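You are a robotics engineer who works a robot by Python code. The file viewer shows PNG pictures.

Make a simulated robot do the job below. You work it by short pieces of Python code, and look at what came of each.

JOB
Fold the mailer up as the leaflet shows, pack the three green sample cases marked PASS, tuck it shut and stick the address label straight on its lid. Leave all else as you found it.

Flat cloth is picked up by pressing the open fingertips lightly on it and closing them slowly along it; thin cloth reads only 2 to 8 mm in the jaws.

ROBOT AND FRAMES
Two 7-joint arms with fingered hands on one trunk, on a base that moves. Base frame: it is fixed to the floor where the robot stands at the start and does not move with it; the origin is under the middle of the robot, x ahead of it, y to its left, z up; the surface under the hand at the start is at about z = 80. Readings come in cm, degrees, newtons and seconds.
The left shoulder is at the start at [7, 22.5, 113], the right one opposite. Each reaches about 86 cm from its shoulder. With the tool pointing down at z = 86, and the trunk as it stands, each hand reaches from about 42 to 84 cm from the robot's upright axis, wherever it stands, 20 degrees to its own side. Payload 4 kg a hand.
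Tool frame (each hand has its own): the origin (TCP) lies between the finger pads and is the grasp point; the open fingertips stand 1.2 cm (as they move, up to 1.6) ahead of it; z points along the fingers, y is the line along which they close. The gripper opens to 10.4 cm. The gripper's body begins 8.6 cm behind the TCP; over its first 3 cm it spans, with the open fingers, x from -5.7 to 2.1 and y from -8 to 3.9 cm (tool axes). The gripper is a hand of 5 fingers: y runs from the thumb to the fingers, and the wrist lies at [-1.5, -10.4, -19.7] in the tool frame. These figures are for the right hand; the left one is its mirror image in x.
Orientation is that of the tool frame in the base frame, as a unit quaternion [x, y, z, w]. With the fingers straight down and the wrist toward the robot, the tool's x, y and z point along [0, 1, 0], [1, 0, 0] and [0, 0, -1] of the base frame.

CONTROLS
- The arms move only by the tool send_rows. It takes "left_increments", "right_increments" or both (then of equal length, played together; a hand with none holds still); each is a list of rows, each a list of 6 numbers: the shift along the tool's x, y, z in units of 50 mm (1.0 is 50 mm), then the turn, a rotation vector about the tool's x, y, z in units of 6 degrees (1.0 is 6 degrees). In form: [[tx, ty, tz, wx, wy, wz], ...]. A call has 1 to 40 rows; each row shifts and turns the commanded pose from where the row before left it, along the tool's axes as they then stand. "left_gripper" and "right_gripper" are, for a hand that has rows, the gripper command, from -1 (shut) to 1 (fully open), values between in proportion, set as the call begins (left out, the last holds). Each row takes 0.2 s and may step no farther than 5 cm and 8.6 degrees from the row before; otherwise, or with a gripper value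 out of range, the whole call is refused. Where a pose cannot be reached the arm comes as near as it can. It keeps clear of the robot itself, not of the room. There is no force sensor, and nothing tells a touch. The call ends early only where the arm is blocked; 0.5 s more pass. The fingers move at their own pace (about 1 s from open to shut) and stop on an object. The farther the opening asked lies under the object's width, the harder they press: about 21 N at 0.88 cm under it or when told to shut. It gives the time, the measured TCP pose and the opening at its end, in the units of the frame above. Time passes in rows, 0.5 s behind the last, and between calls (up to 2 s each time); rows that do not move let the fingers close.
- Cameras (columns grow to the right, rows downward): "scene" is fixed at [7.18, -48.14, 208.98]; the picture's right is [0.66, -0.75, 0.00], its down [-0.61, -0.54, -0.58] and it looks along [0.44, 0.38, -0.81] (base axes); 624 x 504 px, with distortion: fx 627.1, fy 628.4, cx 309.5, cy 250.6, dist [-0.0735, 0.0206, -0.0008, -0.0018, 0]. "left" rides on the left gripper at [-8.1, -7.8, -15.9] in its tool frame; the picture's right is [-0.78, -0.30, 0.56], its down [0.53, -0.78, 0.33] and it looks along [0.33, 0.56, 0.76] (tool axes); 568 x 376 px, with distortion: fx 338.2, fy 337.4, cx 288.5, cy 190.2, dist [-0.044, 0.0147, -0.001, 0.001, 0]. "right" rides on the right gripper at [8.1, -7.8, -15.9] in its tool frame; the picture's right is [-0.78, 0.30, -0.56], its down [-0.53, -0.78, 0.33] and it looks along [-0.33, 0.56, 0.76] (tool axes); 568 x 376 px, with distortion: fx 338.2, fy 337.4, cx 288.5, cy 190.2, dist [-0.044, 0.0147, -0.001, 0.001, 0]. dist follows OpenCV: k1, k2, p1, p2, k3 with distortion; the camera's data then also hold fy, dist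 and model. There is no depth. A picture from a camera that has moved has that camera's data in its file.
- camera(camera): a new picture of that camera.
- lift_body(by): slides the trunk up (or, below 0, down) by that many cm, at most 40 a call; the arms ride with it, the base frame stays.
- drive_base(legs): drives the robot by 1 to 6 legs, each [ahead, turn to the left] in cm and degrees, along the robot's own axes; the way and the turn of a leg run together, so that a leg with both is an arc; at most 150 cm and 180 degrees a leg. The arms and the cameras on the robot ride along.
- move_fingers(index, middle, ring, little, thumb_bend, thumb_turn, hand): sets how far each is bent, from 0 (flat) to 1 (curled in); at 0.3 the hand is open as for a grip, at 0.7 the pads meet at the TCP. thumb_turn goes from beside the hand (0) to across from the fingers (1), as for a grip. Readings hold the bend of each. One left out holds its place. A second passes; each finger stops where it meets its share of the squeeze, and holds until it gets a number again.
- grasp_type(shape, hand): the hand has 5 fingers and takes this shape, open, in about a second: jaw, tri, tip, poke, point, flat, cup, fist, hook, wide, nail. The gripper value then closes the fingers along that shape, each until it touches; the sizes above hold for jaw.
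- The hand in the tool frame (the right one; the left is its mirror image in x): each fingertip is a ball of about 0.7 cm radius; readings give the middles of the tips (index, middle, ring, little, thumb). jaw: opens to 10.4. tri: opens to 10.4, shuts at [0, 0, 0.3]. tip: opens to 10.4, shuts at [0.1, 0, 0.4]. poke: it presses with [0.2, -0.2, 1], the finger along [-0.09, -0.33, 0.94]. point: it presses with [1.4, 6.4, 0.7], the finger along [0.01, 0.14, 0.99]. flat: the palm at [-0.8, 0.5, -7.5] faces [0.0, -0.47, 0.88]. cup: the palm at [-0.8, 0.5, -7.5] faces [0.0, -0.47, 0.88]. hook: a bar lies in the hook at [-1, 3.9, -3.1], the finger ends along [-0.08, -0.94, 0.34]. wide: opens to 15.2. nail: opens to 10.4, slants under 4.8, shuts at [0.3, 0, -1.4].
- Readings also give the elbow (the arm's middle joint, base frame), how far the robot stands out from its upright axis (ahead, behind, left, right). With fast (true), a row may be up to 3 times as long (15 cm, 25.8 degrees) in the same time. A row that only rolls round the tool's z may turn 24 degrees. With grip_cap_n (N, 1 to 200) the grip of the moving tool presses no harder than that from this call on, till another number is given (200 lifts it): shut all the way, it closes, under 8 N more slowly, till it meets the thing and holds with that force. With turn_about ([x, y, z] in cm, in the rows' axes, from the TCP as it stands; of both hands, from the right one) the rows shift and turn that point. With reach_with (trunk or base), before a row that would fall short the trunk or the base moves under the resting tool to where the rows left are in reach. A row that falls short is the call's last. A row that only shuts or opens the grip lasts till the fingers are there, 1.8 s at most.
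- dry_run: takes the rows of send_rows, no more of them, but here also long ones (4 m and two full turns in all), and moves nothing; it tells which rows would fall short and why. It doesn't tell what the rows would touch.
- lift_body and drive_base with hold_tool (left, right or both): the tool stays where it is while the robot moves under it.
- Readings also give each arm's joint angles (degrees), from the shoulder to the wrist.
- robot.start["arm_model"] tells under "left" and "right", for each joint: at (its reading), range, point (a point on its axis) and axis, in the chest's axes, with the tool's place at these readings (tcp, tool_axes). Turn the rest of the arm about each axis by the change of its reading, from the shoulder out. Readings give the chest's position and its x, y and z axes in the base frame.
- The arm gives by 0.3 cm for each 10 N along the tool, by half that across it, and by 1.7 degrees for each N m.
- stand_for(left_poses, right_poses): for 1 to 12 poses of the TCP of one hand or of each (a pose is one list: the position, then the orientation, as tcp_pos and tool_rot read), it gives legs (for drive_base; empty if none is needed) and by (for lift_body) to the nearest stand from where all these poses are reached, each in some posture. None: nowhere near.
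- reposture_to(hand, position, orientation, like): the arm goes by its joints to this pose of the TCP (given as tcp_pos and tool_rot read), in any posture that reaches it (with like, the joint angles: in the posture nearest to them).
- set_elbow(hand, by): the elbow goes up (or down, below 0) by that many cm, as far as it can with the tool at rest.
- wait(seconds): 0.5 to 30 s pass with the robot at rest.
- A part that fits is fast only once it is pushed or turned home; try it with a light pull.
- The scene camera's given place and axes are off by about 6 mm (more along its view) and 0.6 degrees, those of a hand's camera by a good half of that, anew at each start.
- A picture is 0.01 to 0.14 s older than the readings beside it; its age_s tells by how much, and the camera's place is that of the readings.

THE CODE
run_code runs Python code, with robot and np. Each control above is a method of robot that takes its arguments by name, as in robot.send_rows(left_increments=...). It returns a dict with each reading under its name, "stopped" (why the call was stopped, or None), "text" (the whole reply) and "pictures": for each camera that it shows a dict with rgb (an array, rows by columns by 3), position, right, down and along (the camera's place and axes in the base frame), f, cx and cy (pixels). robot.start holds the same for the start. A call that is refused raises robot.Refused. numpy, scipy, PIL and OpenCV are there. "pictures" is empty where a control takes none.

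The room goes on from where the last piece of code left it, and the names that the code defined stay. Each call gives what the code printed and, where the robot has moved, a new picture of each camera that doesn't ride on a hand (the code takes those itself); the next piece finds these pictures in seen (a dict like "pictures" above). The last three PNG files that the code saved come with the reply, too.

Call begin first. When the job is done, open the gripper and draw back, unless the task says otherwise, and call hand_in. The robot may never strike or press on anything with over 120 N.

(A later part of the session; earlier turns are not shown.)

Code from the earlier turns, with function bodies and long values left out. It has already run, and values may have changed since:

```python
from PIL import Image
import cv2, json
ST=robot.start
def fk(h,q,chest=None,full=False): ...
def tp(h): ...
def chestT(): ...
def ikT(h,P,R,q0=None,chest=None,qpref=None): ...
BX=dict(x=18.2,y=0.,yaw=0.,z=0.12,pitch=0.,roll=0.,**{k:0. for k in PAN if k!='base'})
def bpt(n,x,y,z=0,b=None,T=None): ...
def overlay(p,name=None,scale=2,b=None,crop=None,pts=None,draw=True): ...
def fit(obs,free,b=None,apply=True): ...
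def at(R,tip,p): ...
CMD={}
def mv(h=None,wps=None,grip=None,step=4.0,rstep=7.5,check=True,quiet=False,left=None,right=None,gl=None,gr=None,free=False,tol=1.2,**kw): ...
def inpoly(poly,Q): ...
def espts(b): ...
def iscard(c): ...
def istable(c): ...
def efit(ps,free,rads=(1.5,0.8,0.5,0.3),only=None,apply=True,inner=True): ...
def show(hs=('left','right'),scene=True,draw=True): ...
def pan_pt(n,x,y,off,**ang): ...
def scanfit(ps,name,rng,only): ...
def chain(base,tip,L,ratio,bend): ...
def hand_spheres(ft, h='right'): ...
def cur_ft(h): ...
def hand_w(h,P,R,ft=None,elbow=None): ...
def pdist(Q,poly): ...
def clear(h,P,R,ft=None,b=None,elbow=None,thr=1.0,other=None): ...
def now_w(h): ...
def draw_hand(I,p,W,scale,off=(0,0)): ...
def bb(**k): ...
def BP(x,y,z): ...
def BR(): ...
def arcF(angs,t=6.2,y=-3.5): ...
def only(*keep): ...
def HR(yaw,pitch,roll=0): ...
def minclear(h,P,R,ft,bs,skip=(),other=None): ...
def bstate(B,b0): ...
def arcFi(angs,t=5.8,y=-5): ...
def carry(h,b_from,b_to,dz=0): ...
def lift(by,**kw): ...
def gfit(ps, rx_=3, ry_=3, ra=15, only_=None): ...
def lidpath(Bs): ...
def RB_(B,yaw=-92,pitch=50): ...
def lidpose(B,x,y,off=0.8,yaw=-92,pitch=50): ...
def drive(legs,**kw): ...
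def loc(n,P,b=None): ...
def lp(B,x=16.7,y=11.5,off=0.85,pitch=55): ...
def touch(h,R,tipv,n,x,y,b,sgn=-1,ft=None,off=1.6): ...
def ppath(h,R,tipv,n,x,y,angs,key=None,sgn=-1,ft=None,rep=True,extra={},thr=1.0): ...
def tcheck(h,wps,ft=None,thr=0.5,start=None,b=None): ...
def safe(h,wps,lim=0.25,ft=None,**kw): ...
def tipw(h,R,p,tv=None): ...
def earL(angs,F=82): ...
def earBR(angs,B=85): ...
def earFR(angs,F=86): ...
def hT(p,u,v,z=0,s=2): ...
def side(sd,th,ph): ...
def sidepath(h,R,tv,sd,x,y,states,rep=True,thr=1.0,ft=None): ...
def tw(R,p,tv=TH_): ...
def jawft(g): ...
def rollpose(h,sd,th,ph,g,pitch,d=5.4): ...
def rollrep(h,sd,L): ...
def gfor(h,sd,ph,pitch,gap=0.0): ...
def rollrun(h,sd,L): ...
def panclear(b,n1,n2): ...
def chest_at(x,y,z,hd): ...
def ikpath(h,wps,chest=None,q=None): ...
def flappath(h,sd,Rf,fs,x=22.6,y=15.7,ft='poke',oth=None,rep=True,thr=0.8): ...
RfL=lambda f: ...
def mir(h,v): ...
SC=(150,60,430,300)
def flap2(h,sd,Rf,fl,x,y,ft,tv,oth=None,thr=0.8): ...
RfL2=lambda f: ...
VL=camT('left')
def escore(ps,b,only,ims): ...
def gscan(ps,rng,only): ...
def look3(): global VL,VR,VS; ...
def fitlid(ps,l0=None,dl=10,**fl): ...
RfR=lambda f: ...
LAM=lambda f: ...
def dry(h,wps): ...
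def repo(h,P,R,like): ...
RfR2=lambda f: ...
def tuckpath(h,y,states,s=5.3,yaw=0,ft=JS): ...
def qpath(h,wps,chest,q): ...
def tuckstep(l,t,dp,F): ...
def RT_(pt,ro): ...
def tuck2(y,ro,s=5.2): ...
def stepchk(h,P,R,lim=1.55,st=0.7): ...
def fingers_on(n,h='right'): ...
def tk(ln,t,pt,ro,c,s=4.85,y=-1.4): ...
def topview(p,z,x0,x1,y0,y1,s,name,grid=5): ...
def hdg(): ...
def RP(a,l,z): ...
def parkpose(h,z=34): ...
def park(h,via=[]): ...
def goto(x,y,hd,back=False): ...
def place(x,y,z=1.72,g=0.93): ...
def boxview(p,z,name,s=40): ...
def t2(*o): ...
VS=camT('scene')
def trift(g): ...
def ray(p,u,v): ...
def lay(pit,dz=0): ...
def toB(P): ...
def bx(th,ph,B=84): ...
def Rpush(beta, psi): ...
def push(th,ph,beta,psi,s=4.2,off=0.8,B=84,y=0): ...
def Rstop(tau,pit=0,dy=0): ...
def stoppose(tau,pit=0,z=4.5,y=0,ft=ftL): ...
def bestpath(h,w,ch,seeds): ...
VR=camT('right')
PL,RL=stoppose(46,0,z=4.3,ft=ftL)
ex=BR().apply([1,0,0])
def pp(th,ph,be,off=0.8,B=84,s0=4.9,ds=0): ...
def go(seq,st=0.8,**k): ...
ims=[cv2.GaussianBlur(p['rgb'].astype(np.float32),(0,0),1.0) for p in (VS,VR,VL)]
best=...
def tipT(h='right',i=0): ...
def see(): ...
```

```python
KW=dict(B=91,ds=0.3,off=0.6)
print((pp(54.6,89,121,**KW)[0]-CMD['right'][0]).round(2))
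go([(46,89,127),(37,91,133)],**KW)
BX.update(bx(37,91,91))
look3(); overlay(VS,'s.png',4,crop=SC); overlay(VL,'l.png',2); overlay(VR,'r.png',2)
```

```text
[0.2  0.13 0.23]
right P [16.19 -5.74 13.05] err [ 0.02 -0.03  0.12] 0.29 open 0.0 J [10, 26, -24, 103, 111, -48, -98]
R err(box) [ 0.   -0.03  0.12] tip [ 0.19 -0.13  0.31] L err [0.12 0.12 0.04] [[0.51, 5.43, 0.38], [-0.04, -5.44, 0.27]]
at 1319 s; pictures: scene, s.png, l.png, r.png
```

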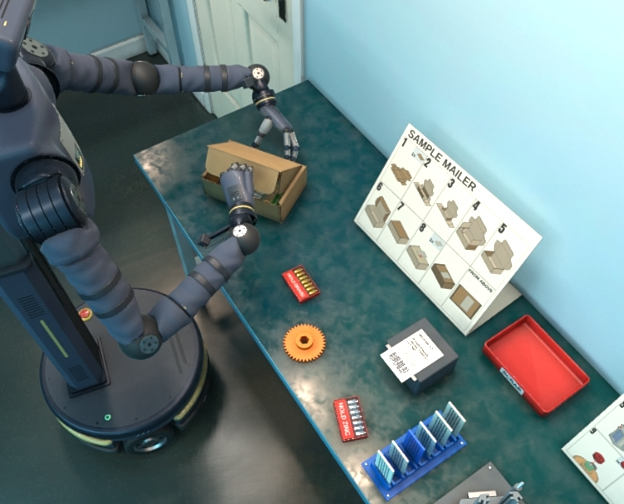

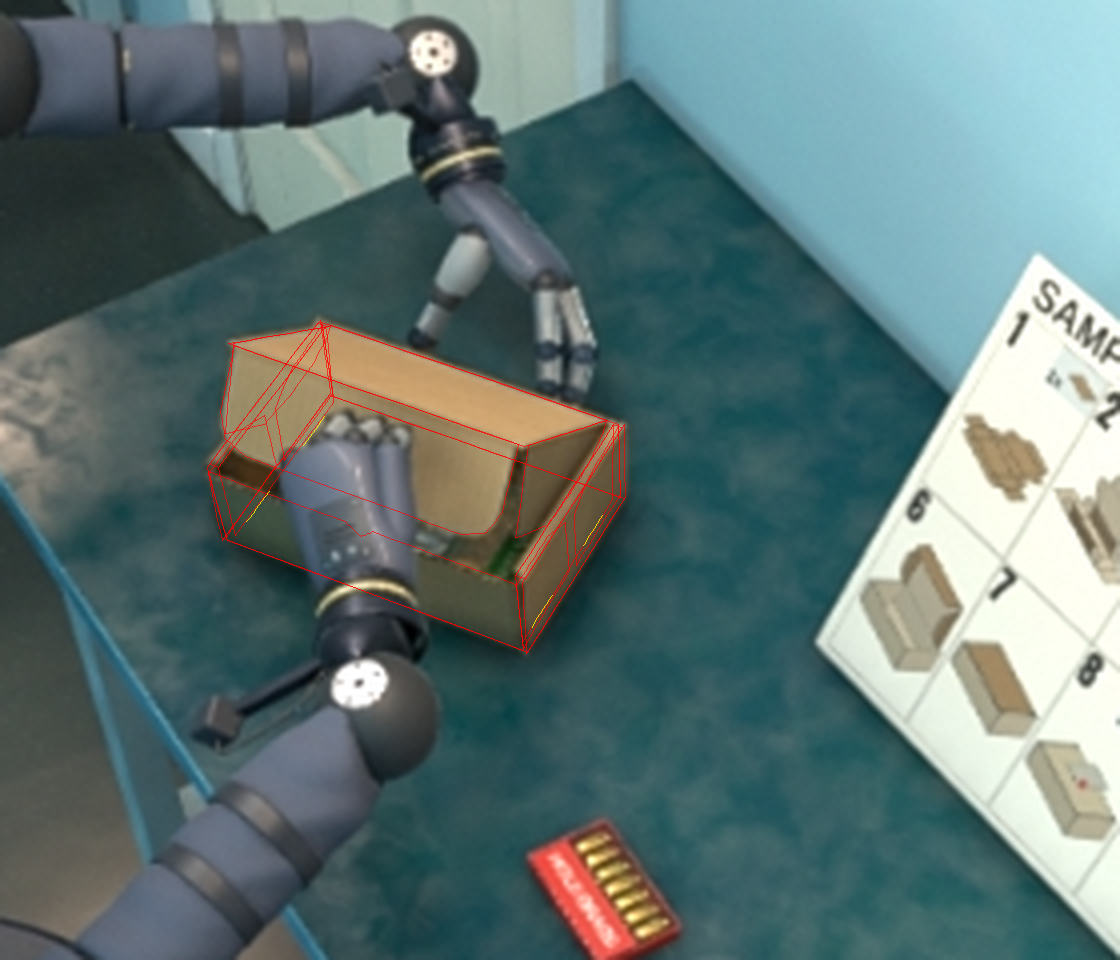

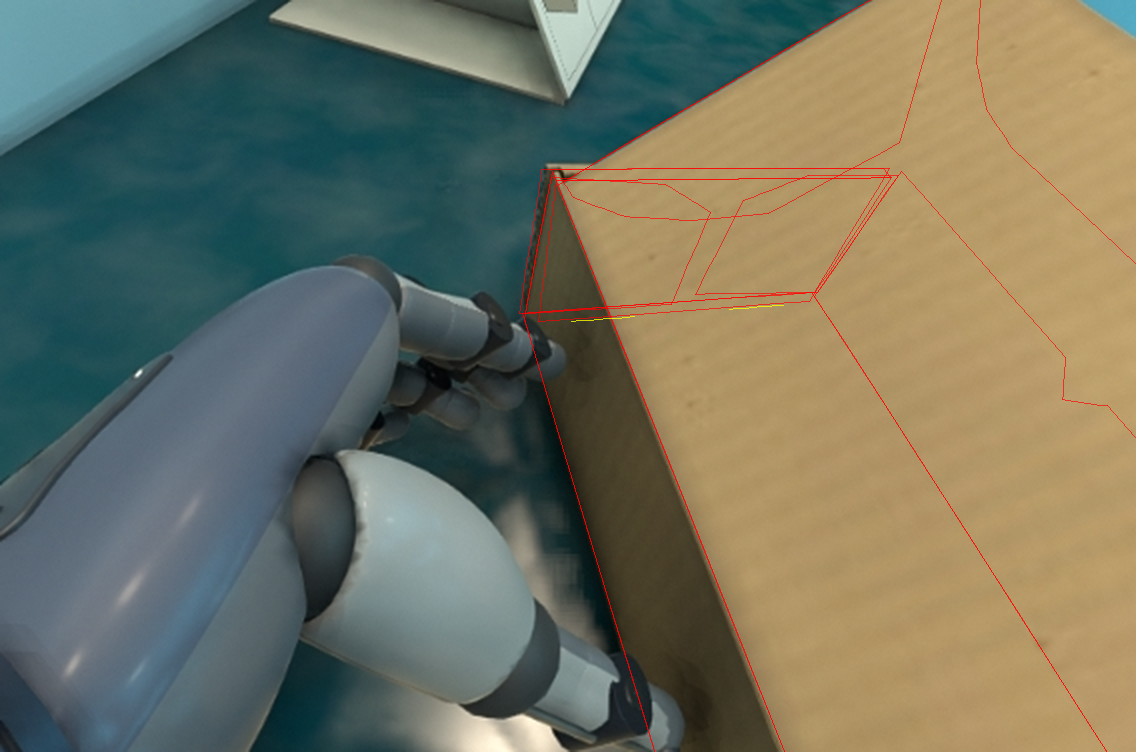

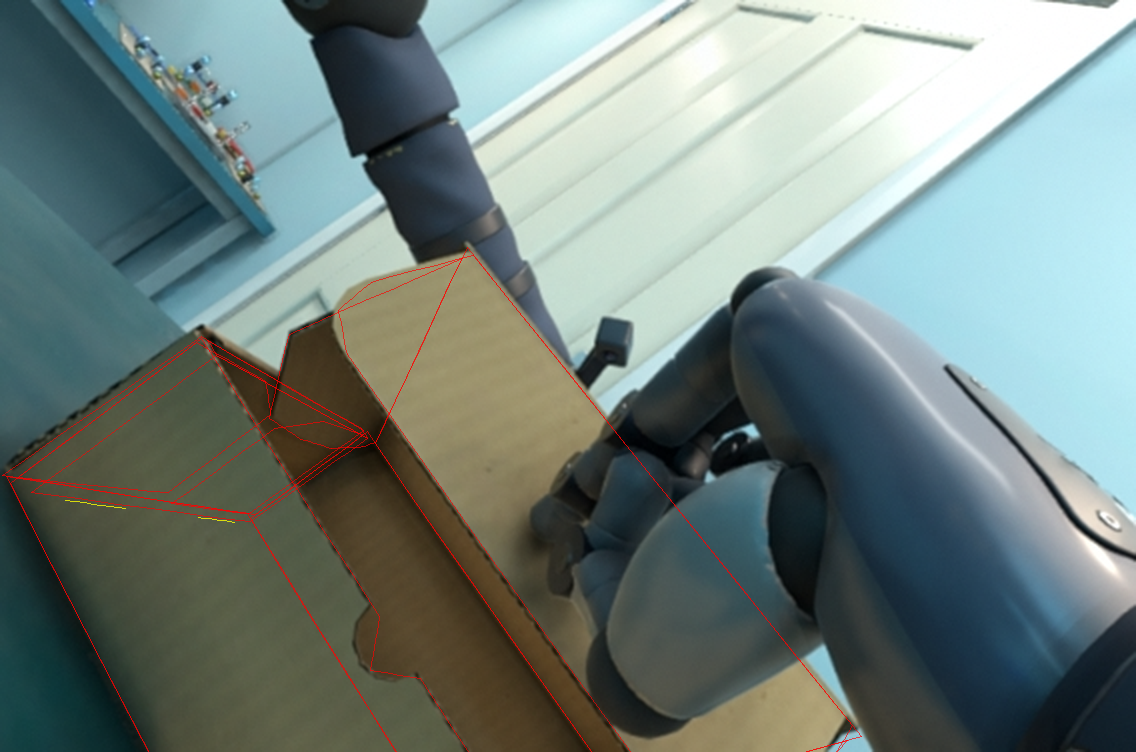

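```python
go([(35,98,136),(30.5,105,139)],st=0.6,**KW)
BX.update(bx(30.5,105,91))
print('tuck tip',toB(bpt('tuck',35.95,0)).round(2))
look3(); overlay(VS,'s.png',4,crop=SC); overlay(VL,'l.png',2); overlay(VR,'r.png',2)
```

```text
right P [16.49 -5.4  10.97] err [-0.12  0.03  0.16] 0.21 open 0.0 J [7, 20, -21, 96, 117, -54, -112]
R err(box) [-0.09  0.09  0.16] tip [ 0.3  -0.27  0.25] L err [0.11 0.12 0.04] [[0.51, 5.43, 0.38], [-0.04, -5.44, 0.27]]
tuck tip [-7.   -0.    8.45]
at 1320 s; pictures: scene, s.png, l.png, r.png
```

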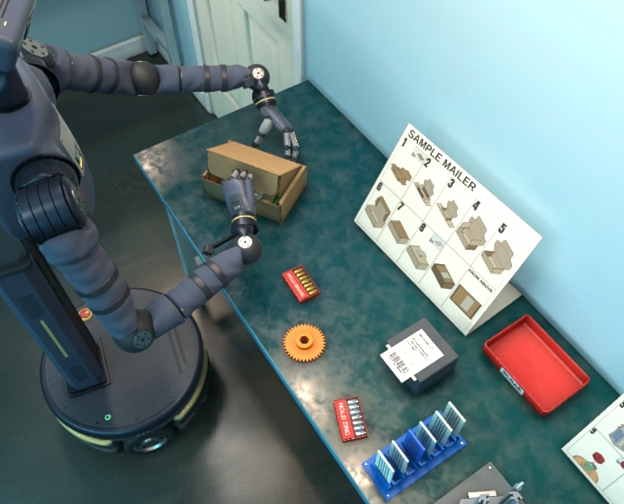

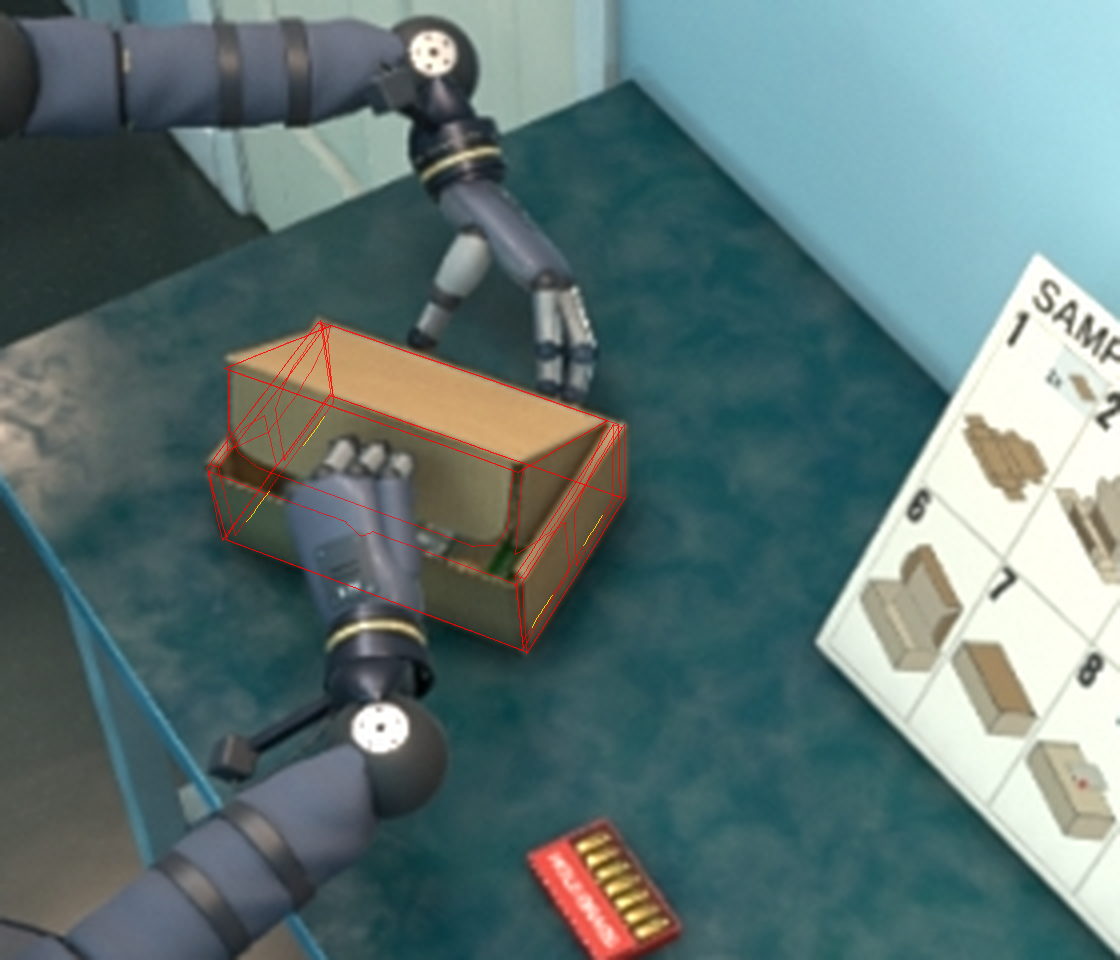

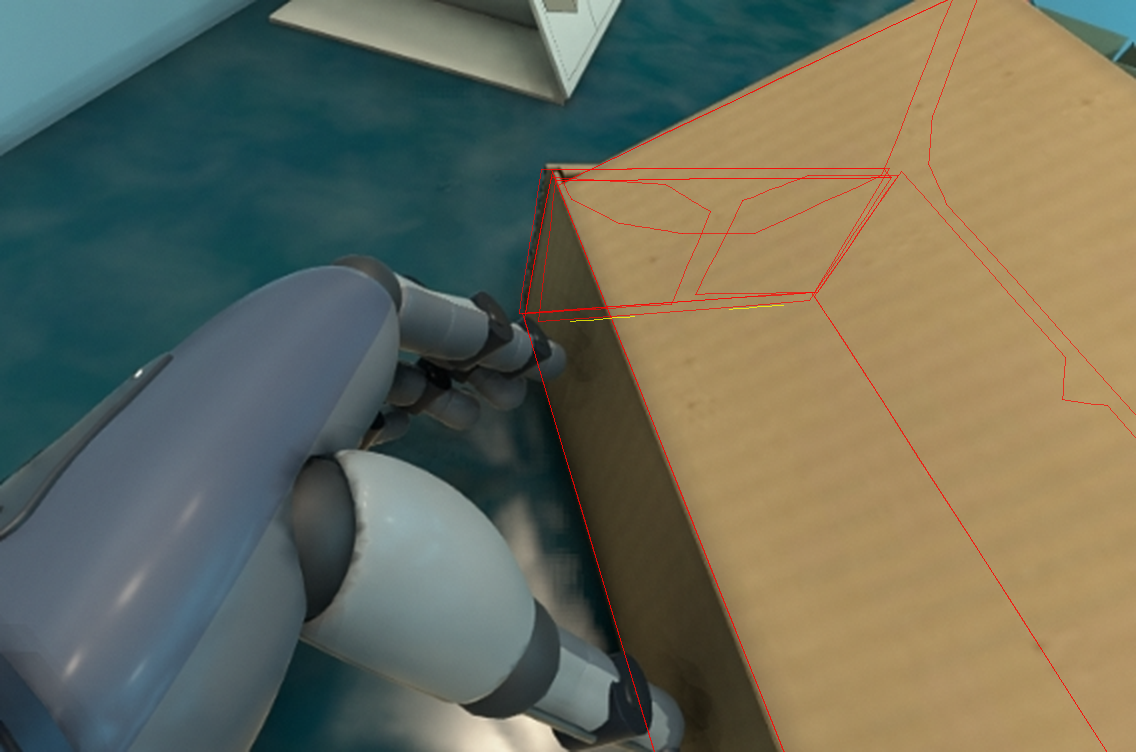

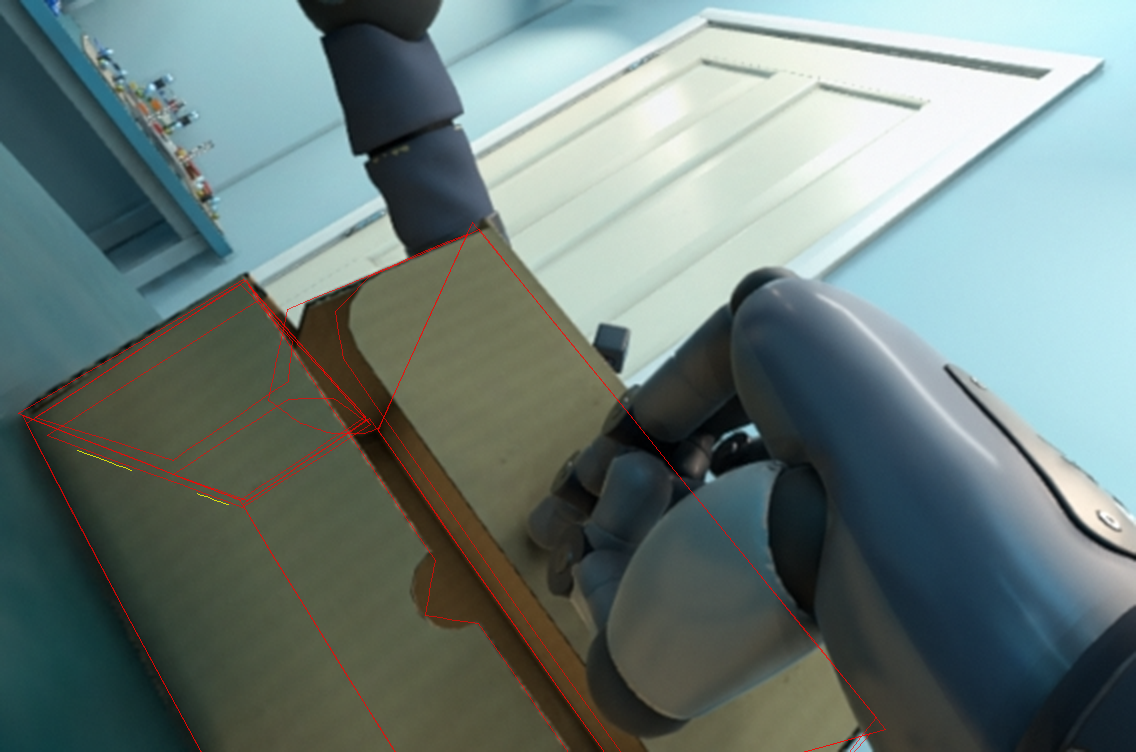

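```python
go([(25,106,140),(19,104,141)],st=0.6,**KW)
BX.update(bx(21.5,102,91))
print('tuck tip',toB(bpt('tuck',35.95,0)).round(2), toB(tipT()).round(2))
look3(); overlay(VS,'s.png',4,crop=SC); overlay(VL,'l.png',2); overlay(VR,'r.png',2)
```

```text
right P [16.53 -5.53  8.07] err [0.28 0.13 0.06] 0.31 open 0.0 J [6, 18, -20, 90, 120, -57, -121]
R err(box) [ 0.3  -0.04  0.06] tip [ 0.35 -0.23  0.24] L err [0.14 0.1  0.02] [[0.51, 5.43, 0.38], [-0.04, -5.44, 0.27]]
tuck tip [-7.32 -0.    6.25] [-7.28 -0.1   7.64]
at 1323 s; pictures: scene, s.png, l.png, r.png
```

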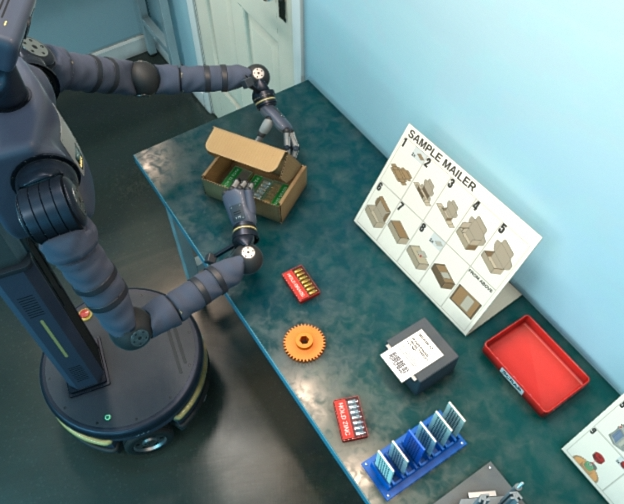

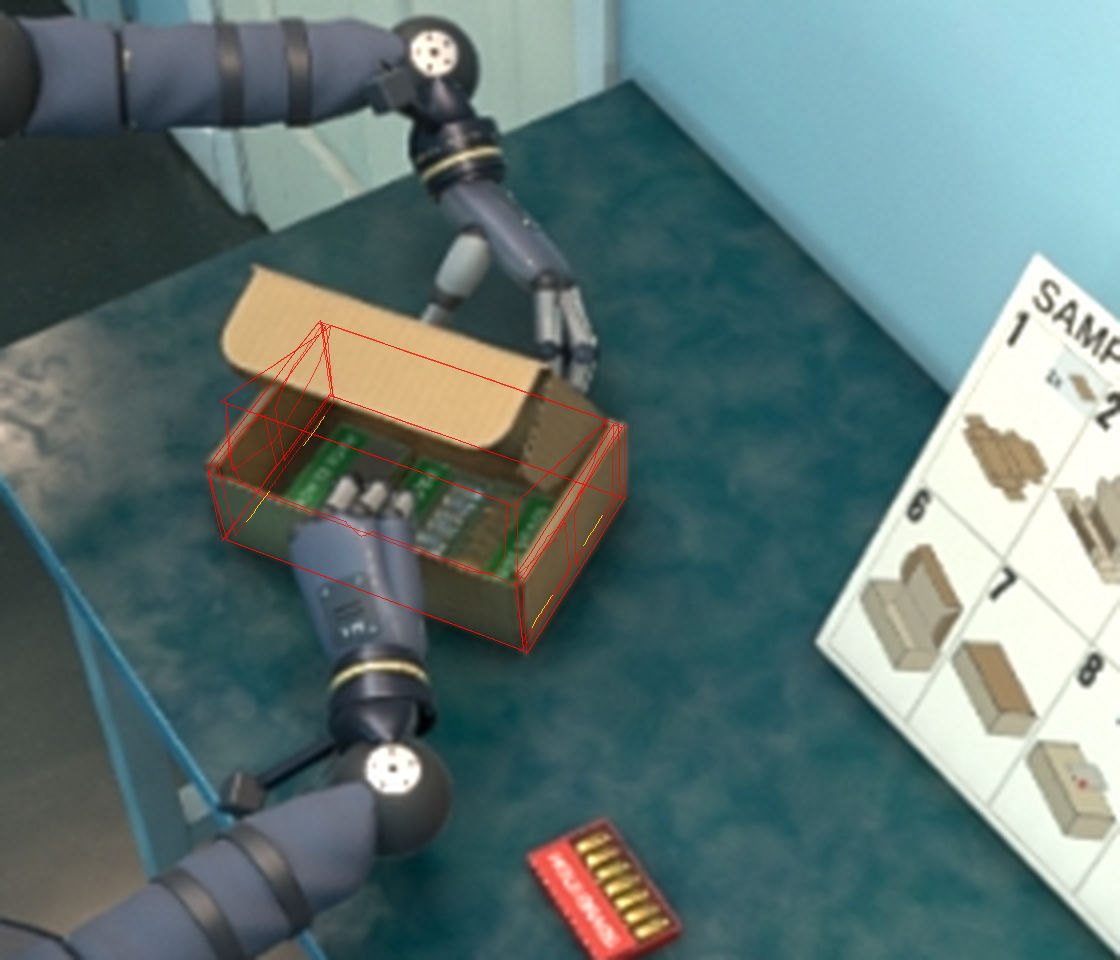

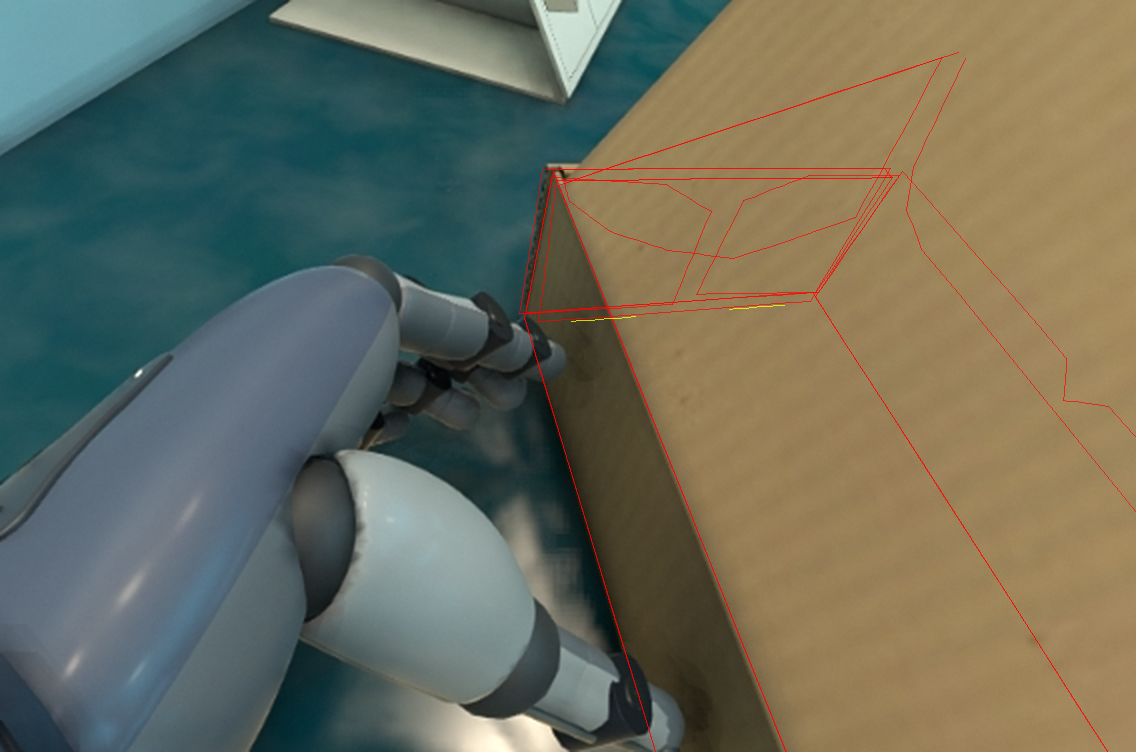

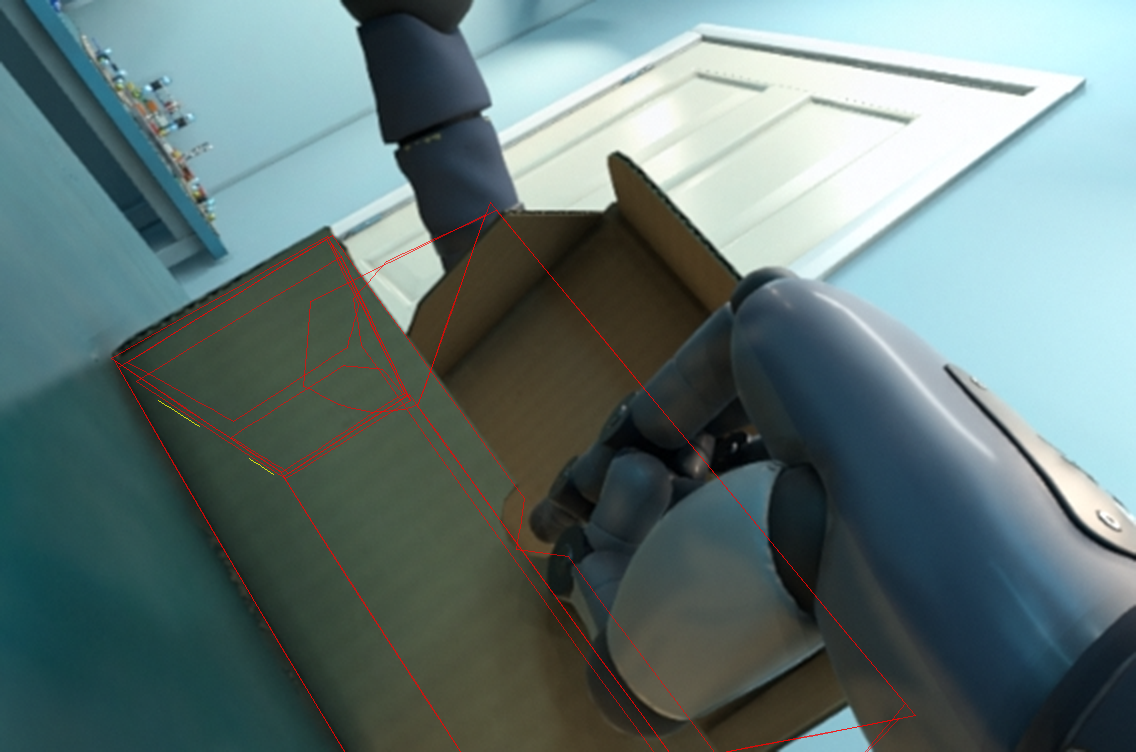

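```python
BX.update(bx(59,78,91))
P,R=CMD['right']
w=[(P-3*ex+[0,0,1.5],R,1),(P-9*ex+[0,0,7],Rpush(125,35))]
print(tcheck('right',w,thr=1.5))
mv('right',w,free=True)
look3()
best=(-1,); ps=[VS,VR,VL]; ims=[cv2.GaussianBlur(p['rgb'].astype(np.float32),(0,0),1.0) for p in ps]
for B in (88,90,91.5):
    for th in np.arange(52,66,1.):
        for ph in np.arange(62,90,1.5):
            s=escore(ps,bx(th,ph,B),['lid','tuck','B','fL','fR'],ims)
            if s>best[0]: best=(s,B,th,ph)
print(best); BX.update(bx(best[2],best[3],best[1]))
overlay(VS,'s.png',4,crop=SC); overlay(VL,'l.png',2); overlay(VR,'r.png',2)
```

```text
{'idxT/F': (0.33, 0, 0.2)}
right P [  8.59 -10.34  14.98] err [-0.02  0.07 -0.03] 0.41 open 0.0 J [0, 42, -19, 118, 113, -45, -87]
(np.float32(227.5482), 90, np.float64(57.0), np.float64(71.0))
at 1324 s; pictures: scene, s.png, l.png, r.png
```

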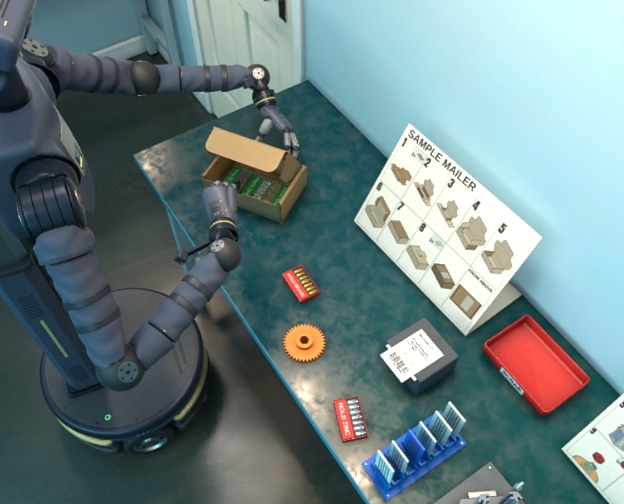

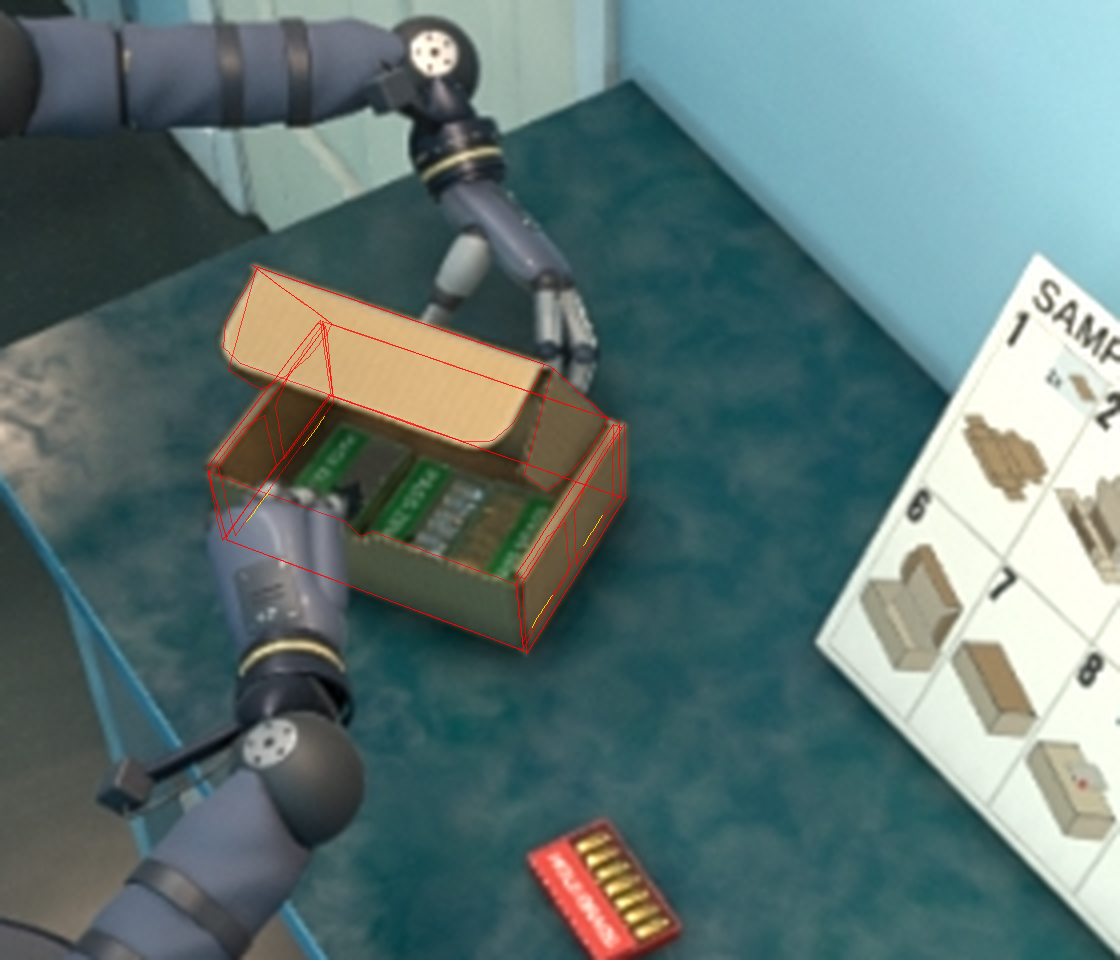

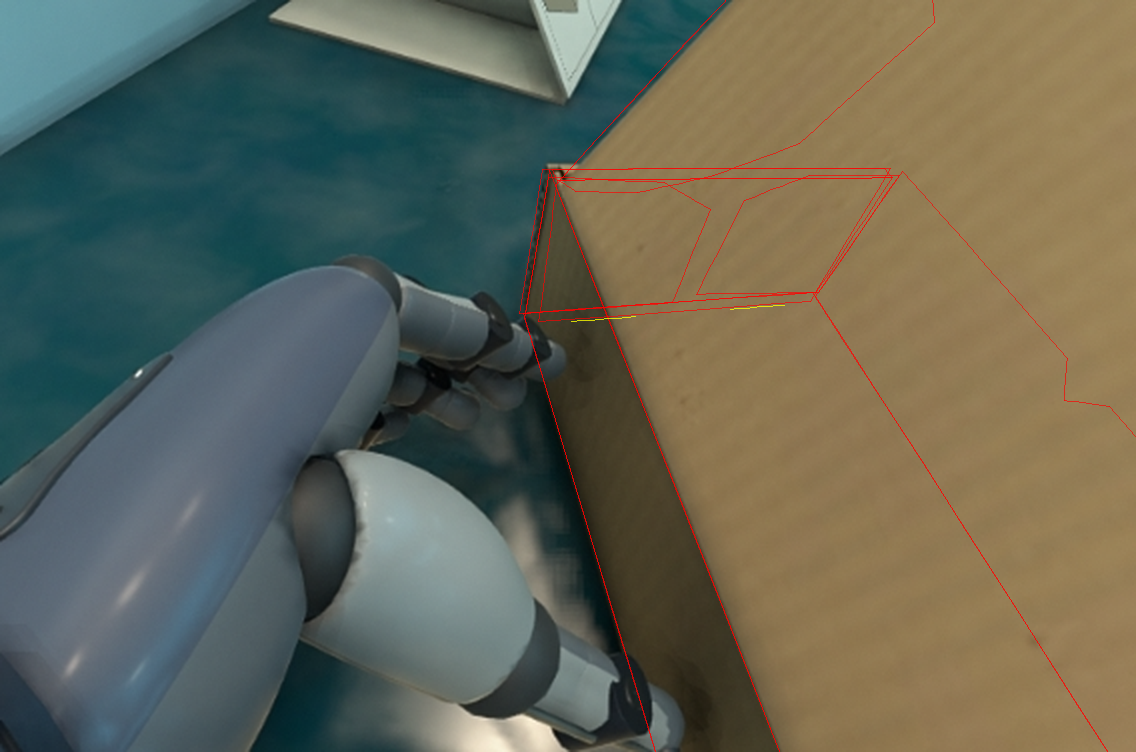

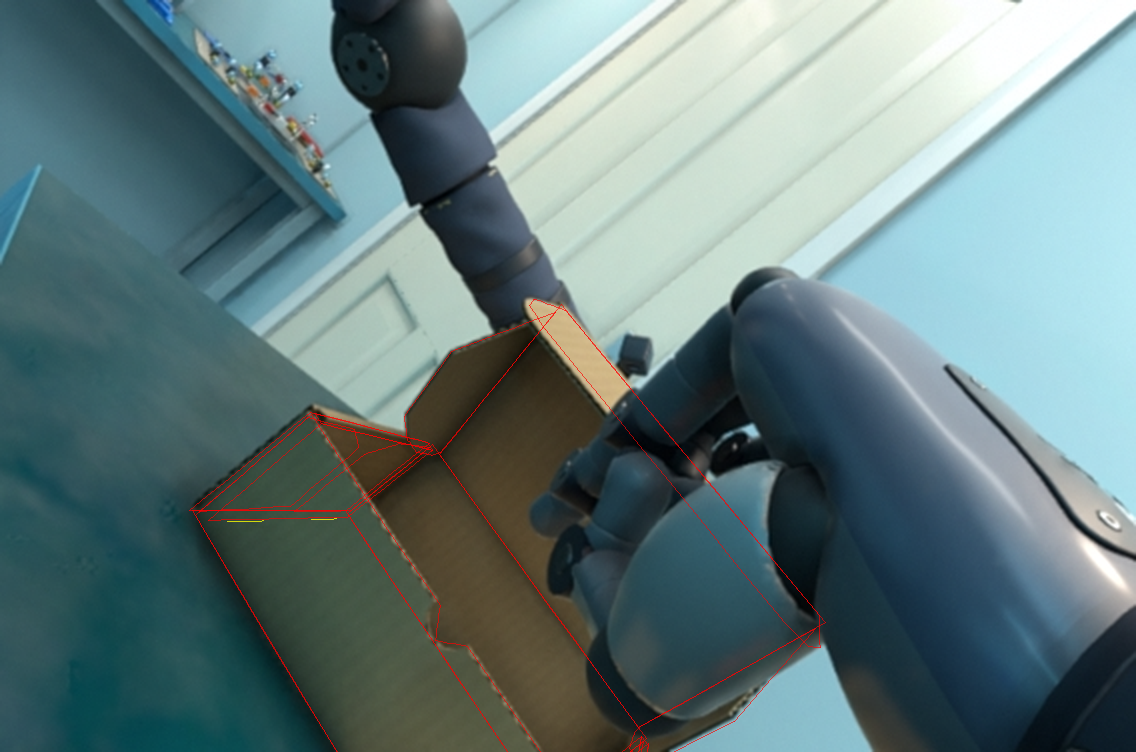

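```python
def lidpose(th,B=90.5,fx=27.0,off=0.82,y=0.5,tau=None):
    R=Rstop(th if tau is None else tau); b=bx(th,90,B)
    return at(R,[0,0,0.36],bpt('lid',fx,y,-off,b=b)),R
c=chestT(); q=np.array(ST['left_joint angles'],float)
for th in (57,45,32,20,10,0):
    P,R=lidpose(th,tau=min(th,45)); q,e1,e2=ikT('left',P,R,q); el=fk('left',q,c,True)[2][3]
    oth=hand_w('right',*push(max(th,20),104,140,35,s=4.5,off=0.6,B=90.5),'poke')[0] if th<40 else now_w('right')
    print(th,np.round(q).astype(int).tolist(),round(e1,1),clear('left',P,R,None,bx(th,90,90.5),elbow=el,thr=1.5,other=oth))
P1,R1=lidpose(57,off=2.5,tau=45)
w=[(PL+2.5*ex+[0,0,1],RL,1.5),(PL+3*ex+[0,0,9],RL),(P1,R1)]
print(tcheck('left',w,thr=2),dry('left',w+[lidpose(t,tau=min(t,45)) for t in (57,45,32,20,10,0)]))
```

```text
57 [51, 31, -45, 81, 100, -73, 0] 0.0 {'idxT/lid': -0.11, 'thbT/lid': 0.1, 'midT/lid': 0.2, 'rngT/lid': 0.95, 'idxT/tuck': 1.13, 'idx/lid': 1.41}
45 [48, 31, -46, 85, 98, -70, 1] 0.0 {'midT/lid': -0.04, 'idxT/lid': 0.0, 'thbT/lid': 0.09, 'rngT/lid': 0.4, 'idxT/tuck': 1.16, 'mid/lid': 1.45}
32 [51, 35, -55, 95, 87, -63, 8] 0.0 {'midT/lid': -0.04, 'idxT/lid': -0.0, 'thbT/lid': 0.09, 'rngT/lid': 0.4, 'idxT/tuck': 1.16, 'mid/lid': 1.45}
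20 [54, 36, -64, 102, 73, -59, 16] 0.0 {'midT/lid': -0.04, 'idxT/lid': -0.0, 'thbT/lid': 0.09, 'rngT/lid': 0.4, 'idxT/tuck': 1.16, 'mid/lid': 1.45}
10 [55, 35, -69, 107, 59, -60, 23] 0.0 {'midT/lid': -0.04, 'idxT/lid': 0.0, 'thbT/lid': 0.09, 'rngT/lid': 0.4, 'idxT/tuck': 1.16, 'mid/lid': 1.45}
0 [54, 32, -72, 110, 45, -63, 27] 0.0 {'midT/lid': -0.04, 'idxT/lid': 0.0, 'thbT/lid': 0.09, 'rngT/lid': 0.4, 'idxT/tuck': 1.16, 'idx/OTHER': 1.18, 'mid/lid': 1.45}
{'thbT/B': (1.27, 0, 0.3), 'idxT/B': (1.3, 0, 0.3), 'idxT/lid': (1.52, 2, 1.0), 'thbT/lid': (1.72, 2, 1.0), 'midT/lid': (1.83, 2, 1.0)} every row is in reach
at 1324 s; pictures: scene
```

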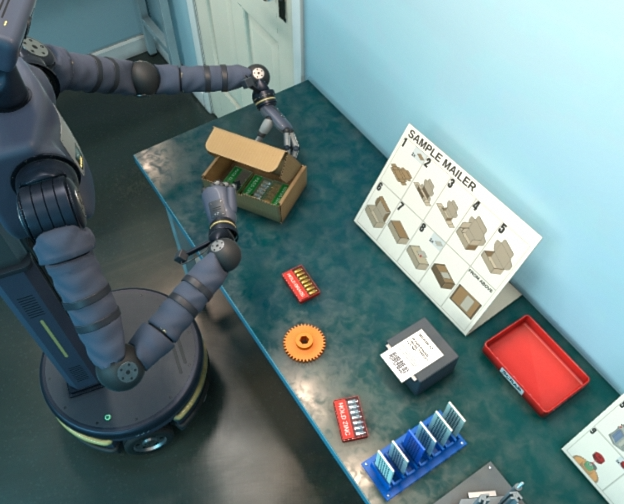

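```python
safe('left',w)
mv('left',[lidpose(57,fx=27.2,tau=45)+(0.7,),lidpose(50,fx=27.1,tau=45)+(0.6,),lidpose(43,fx=27.0)+(0.6,),lidpose(34,fx=26.9)+(0.6,)])
print(cur_ft('left'))
BX.update(bx(34,71,90.5))
look3(); overlay(VS,'s.png',4,crop=SC); overlay(VL,'l.png',2); overlay(VR,'r.png',2)
```

```text
left P [24.73  0.42 19.49] err [-0.15 -0.2   0.14] 0.22 open 9.41 J [50, 30, -40, 80, 98, -77, 0]
left P [20.61 -1.92 15.27] err [0.05 0.14 0.03] 0.5 open 9.51 J [46, 31, -45, 94, 84, -70, 6]
[[ 0.51  5.43  0.38]
 [-1.13  5.46  0.42]
 [-2.7   5.45 -0.02]
 [-4.28  5.31 -1.75]
 [-0.04 -5.44  0.27]]
at 1330 s; pictures: scene, s.png, l.png, r.png
```

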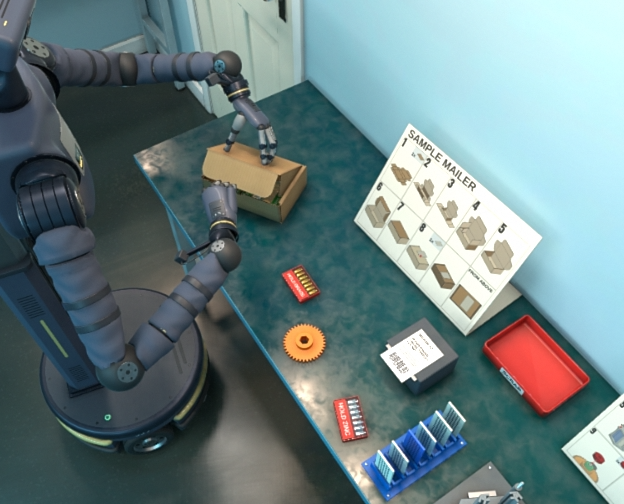

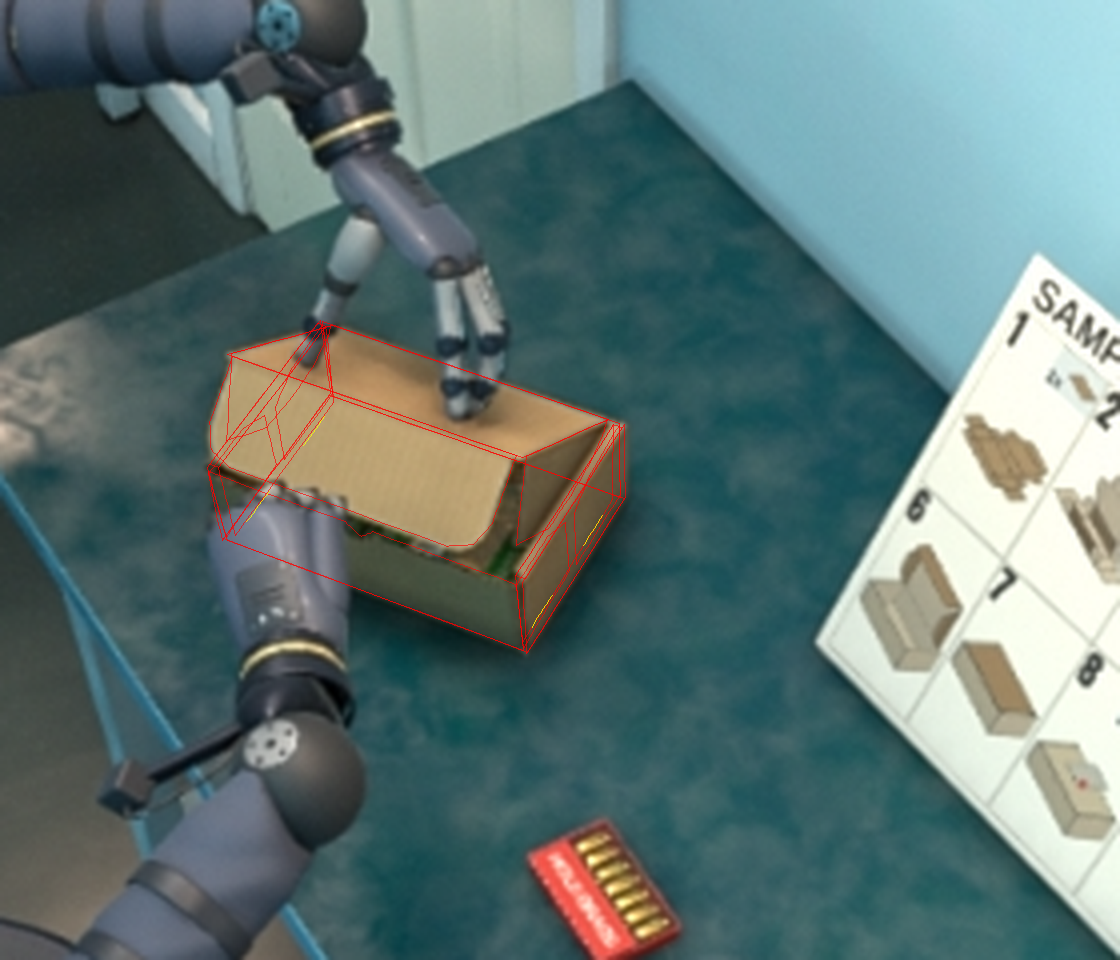

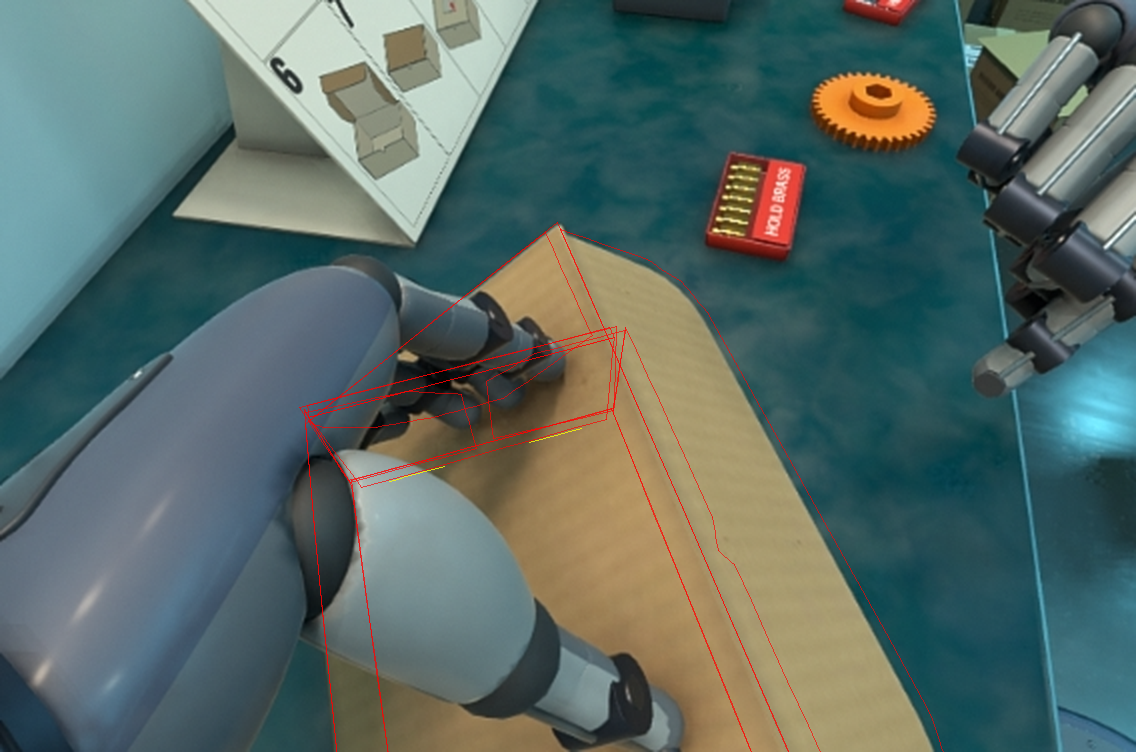

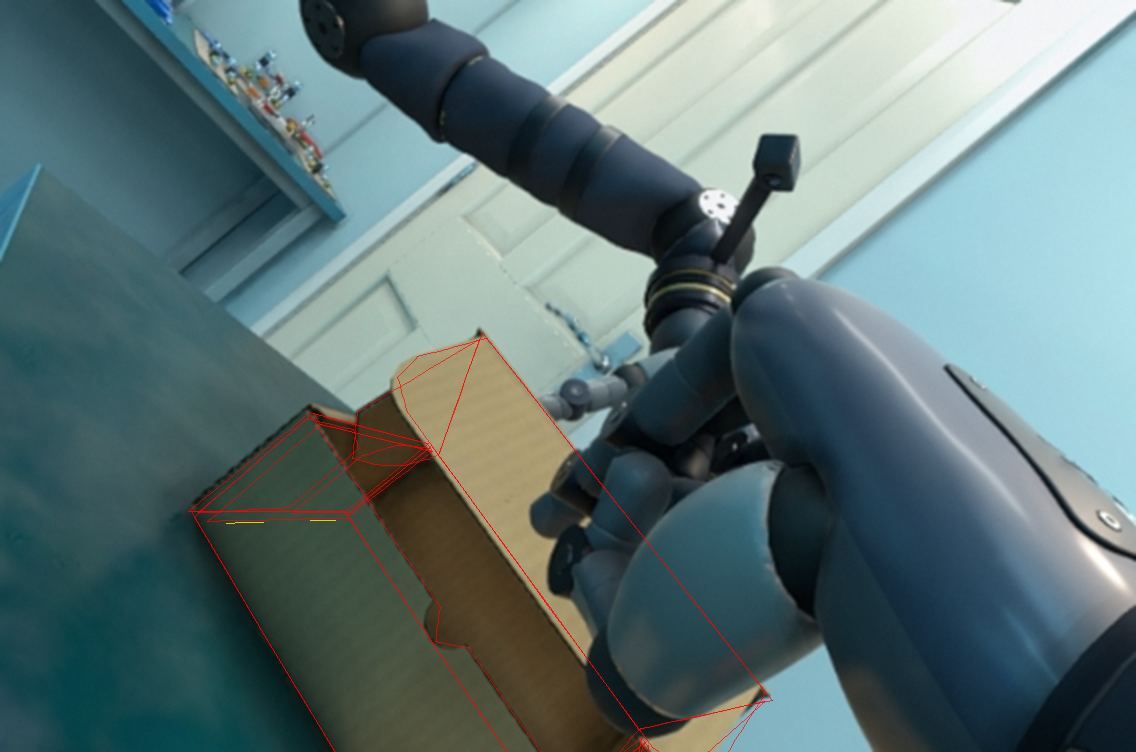

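```python
def rp2(th,ph,off=0.6,be=140):
    s=4.8+0.7*np.radians((be-140)-((180-th+ph)-218)); return push(th,ph,be,35,s=s,off=off,B=90.5)
safe('right',[rp2(34,72,off=3.5),rp2(34,72,off=1.3)+(1,)])
def both(seq):
    mv(left=[lidpose(th,fx=26.9)+(4,n) for th,ph,n in seq],right=[rp2(th,ph)+(4,n) for th,ph,n in seq],tol=1.0)
both([(34,73,1),(33,90,3),(30.5,105,3),(26.5,106,2),(23,105,2)])
eL=tp('left')[0][2]-CMD['left'][0][2]; print('left z err',eL)
if eL<0.4: both([(19.5,103,2)])
BX.update(bx(19.5,102,90.5)); print(toB(tipT()).round(2))
look3(); overlay(VS,'s.png',4,crop=SC); overlay(VL,'l.png',2); overlay(VR,'r.png',2)
```

```text
right P [14.82 -6.51 13.92] err [0.14 0.12 0.12] 0.43 open 0.0 J [5, 24, -20, 103, 118, -53, -109]
left P [19.55 -2.65 13.24] err [ 0.1   0.1  -0.07] 0.44 open 9.36 J [46, 32, -49, 101, 72, -68, 11]
right P [16.4  -5.52  9.23] err [-0.05  0.02  0.08] 0.27 open 0.0 J [6, 19, -21, 92, 118, -56, -117]
left z err -0.0737606124689627
left P [19.17 -2.94 12.63] err [ 0.01 -0.02 -0.02] 0.28 open 9.35 J [45, 31, -51, 103, 67, -68, 12]
right P [16.17 -5.45  8.38] err [-0.1   0.2   0.07] 0.27 open 0.0 J [6, 20, -21, 91, 119, -56, -119]
[-7.58  0.18  8.05]
at 1335 s; pictures: scene, s.png, l.png, r.png
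```

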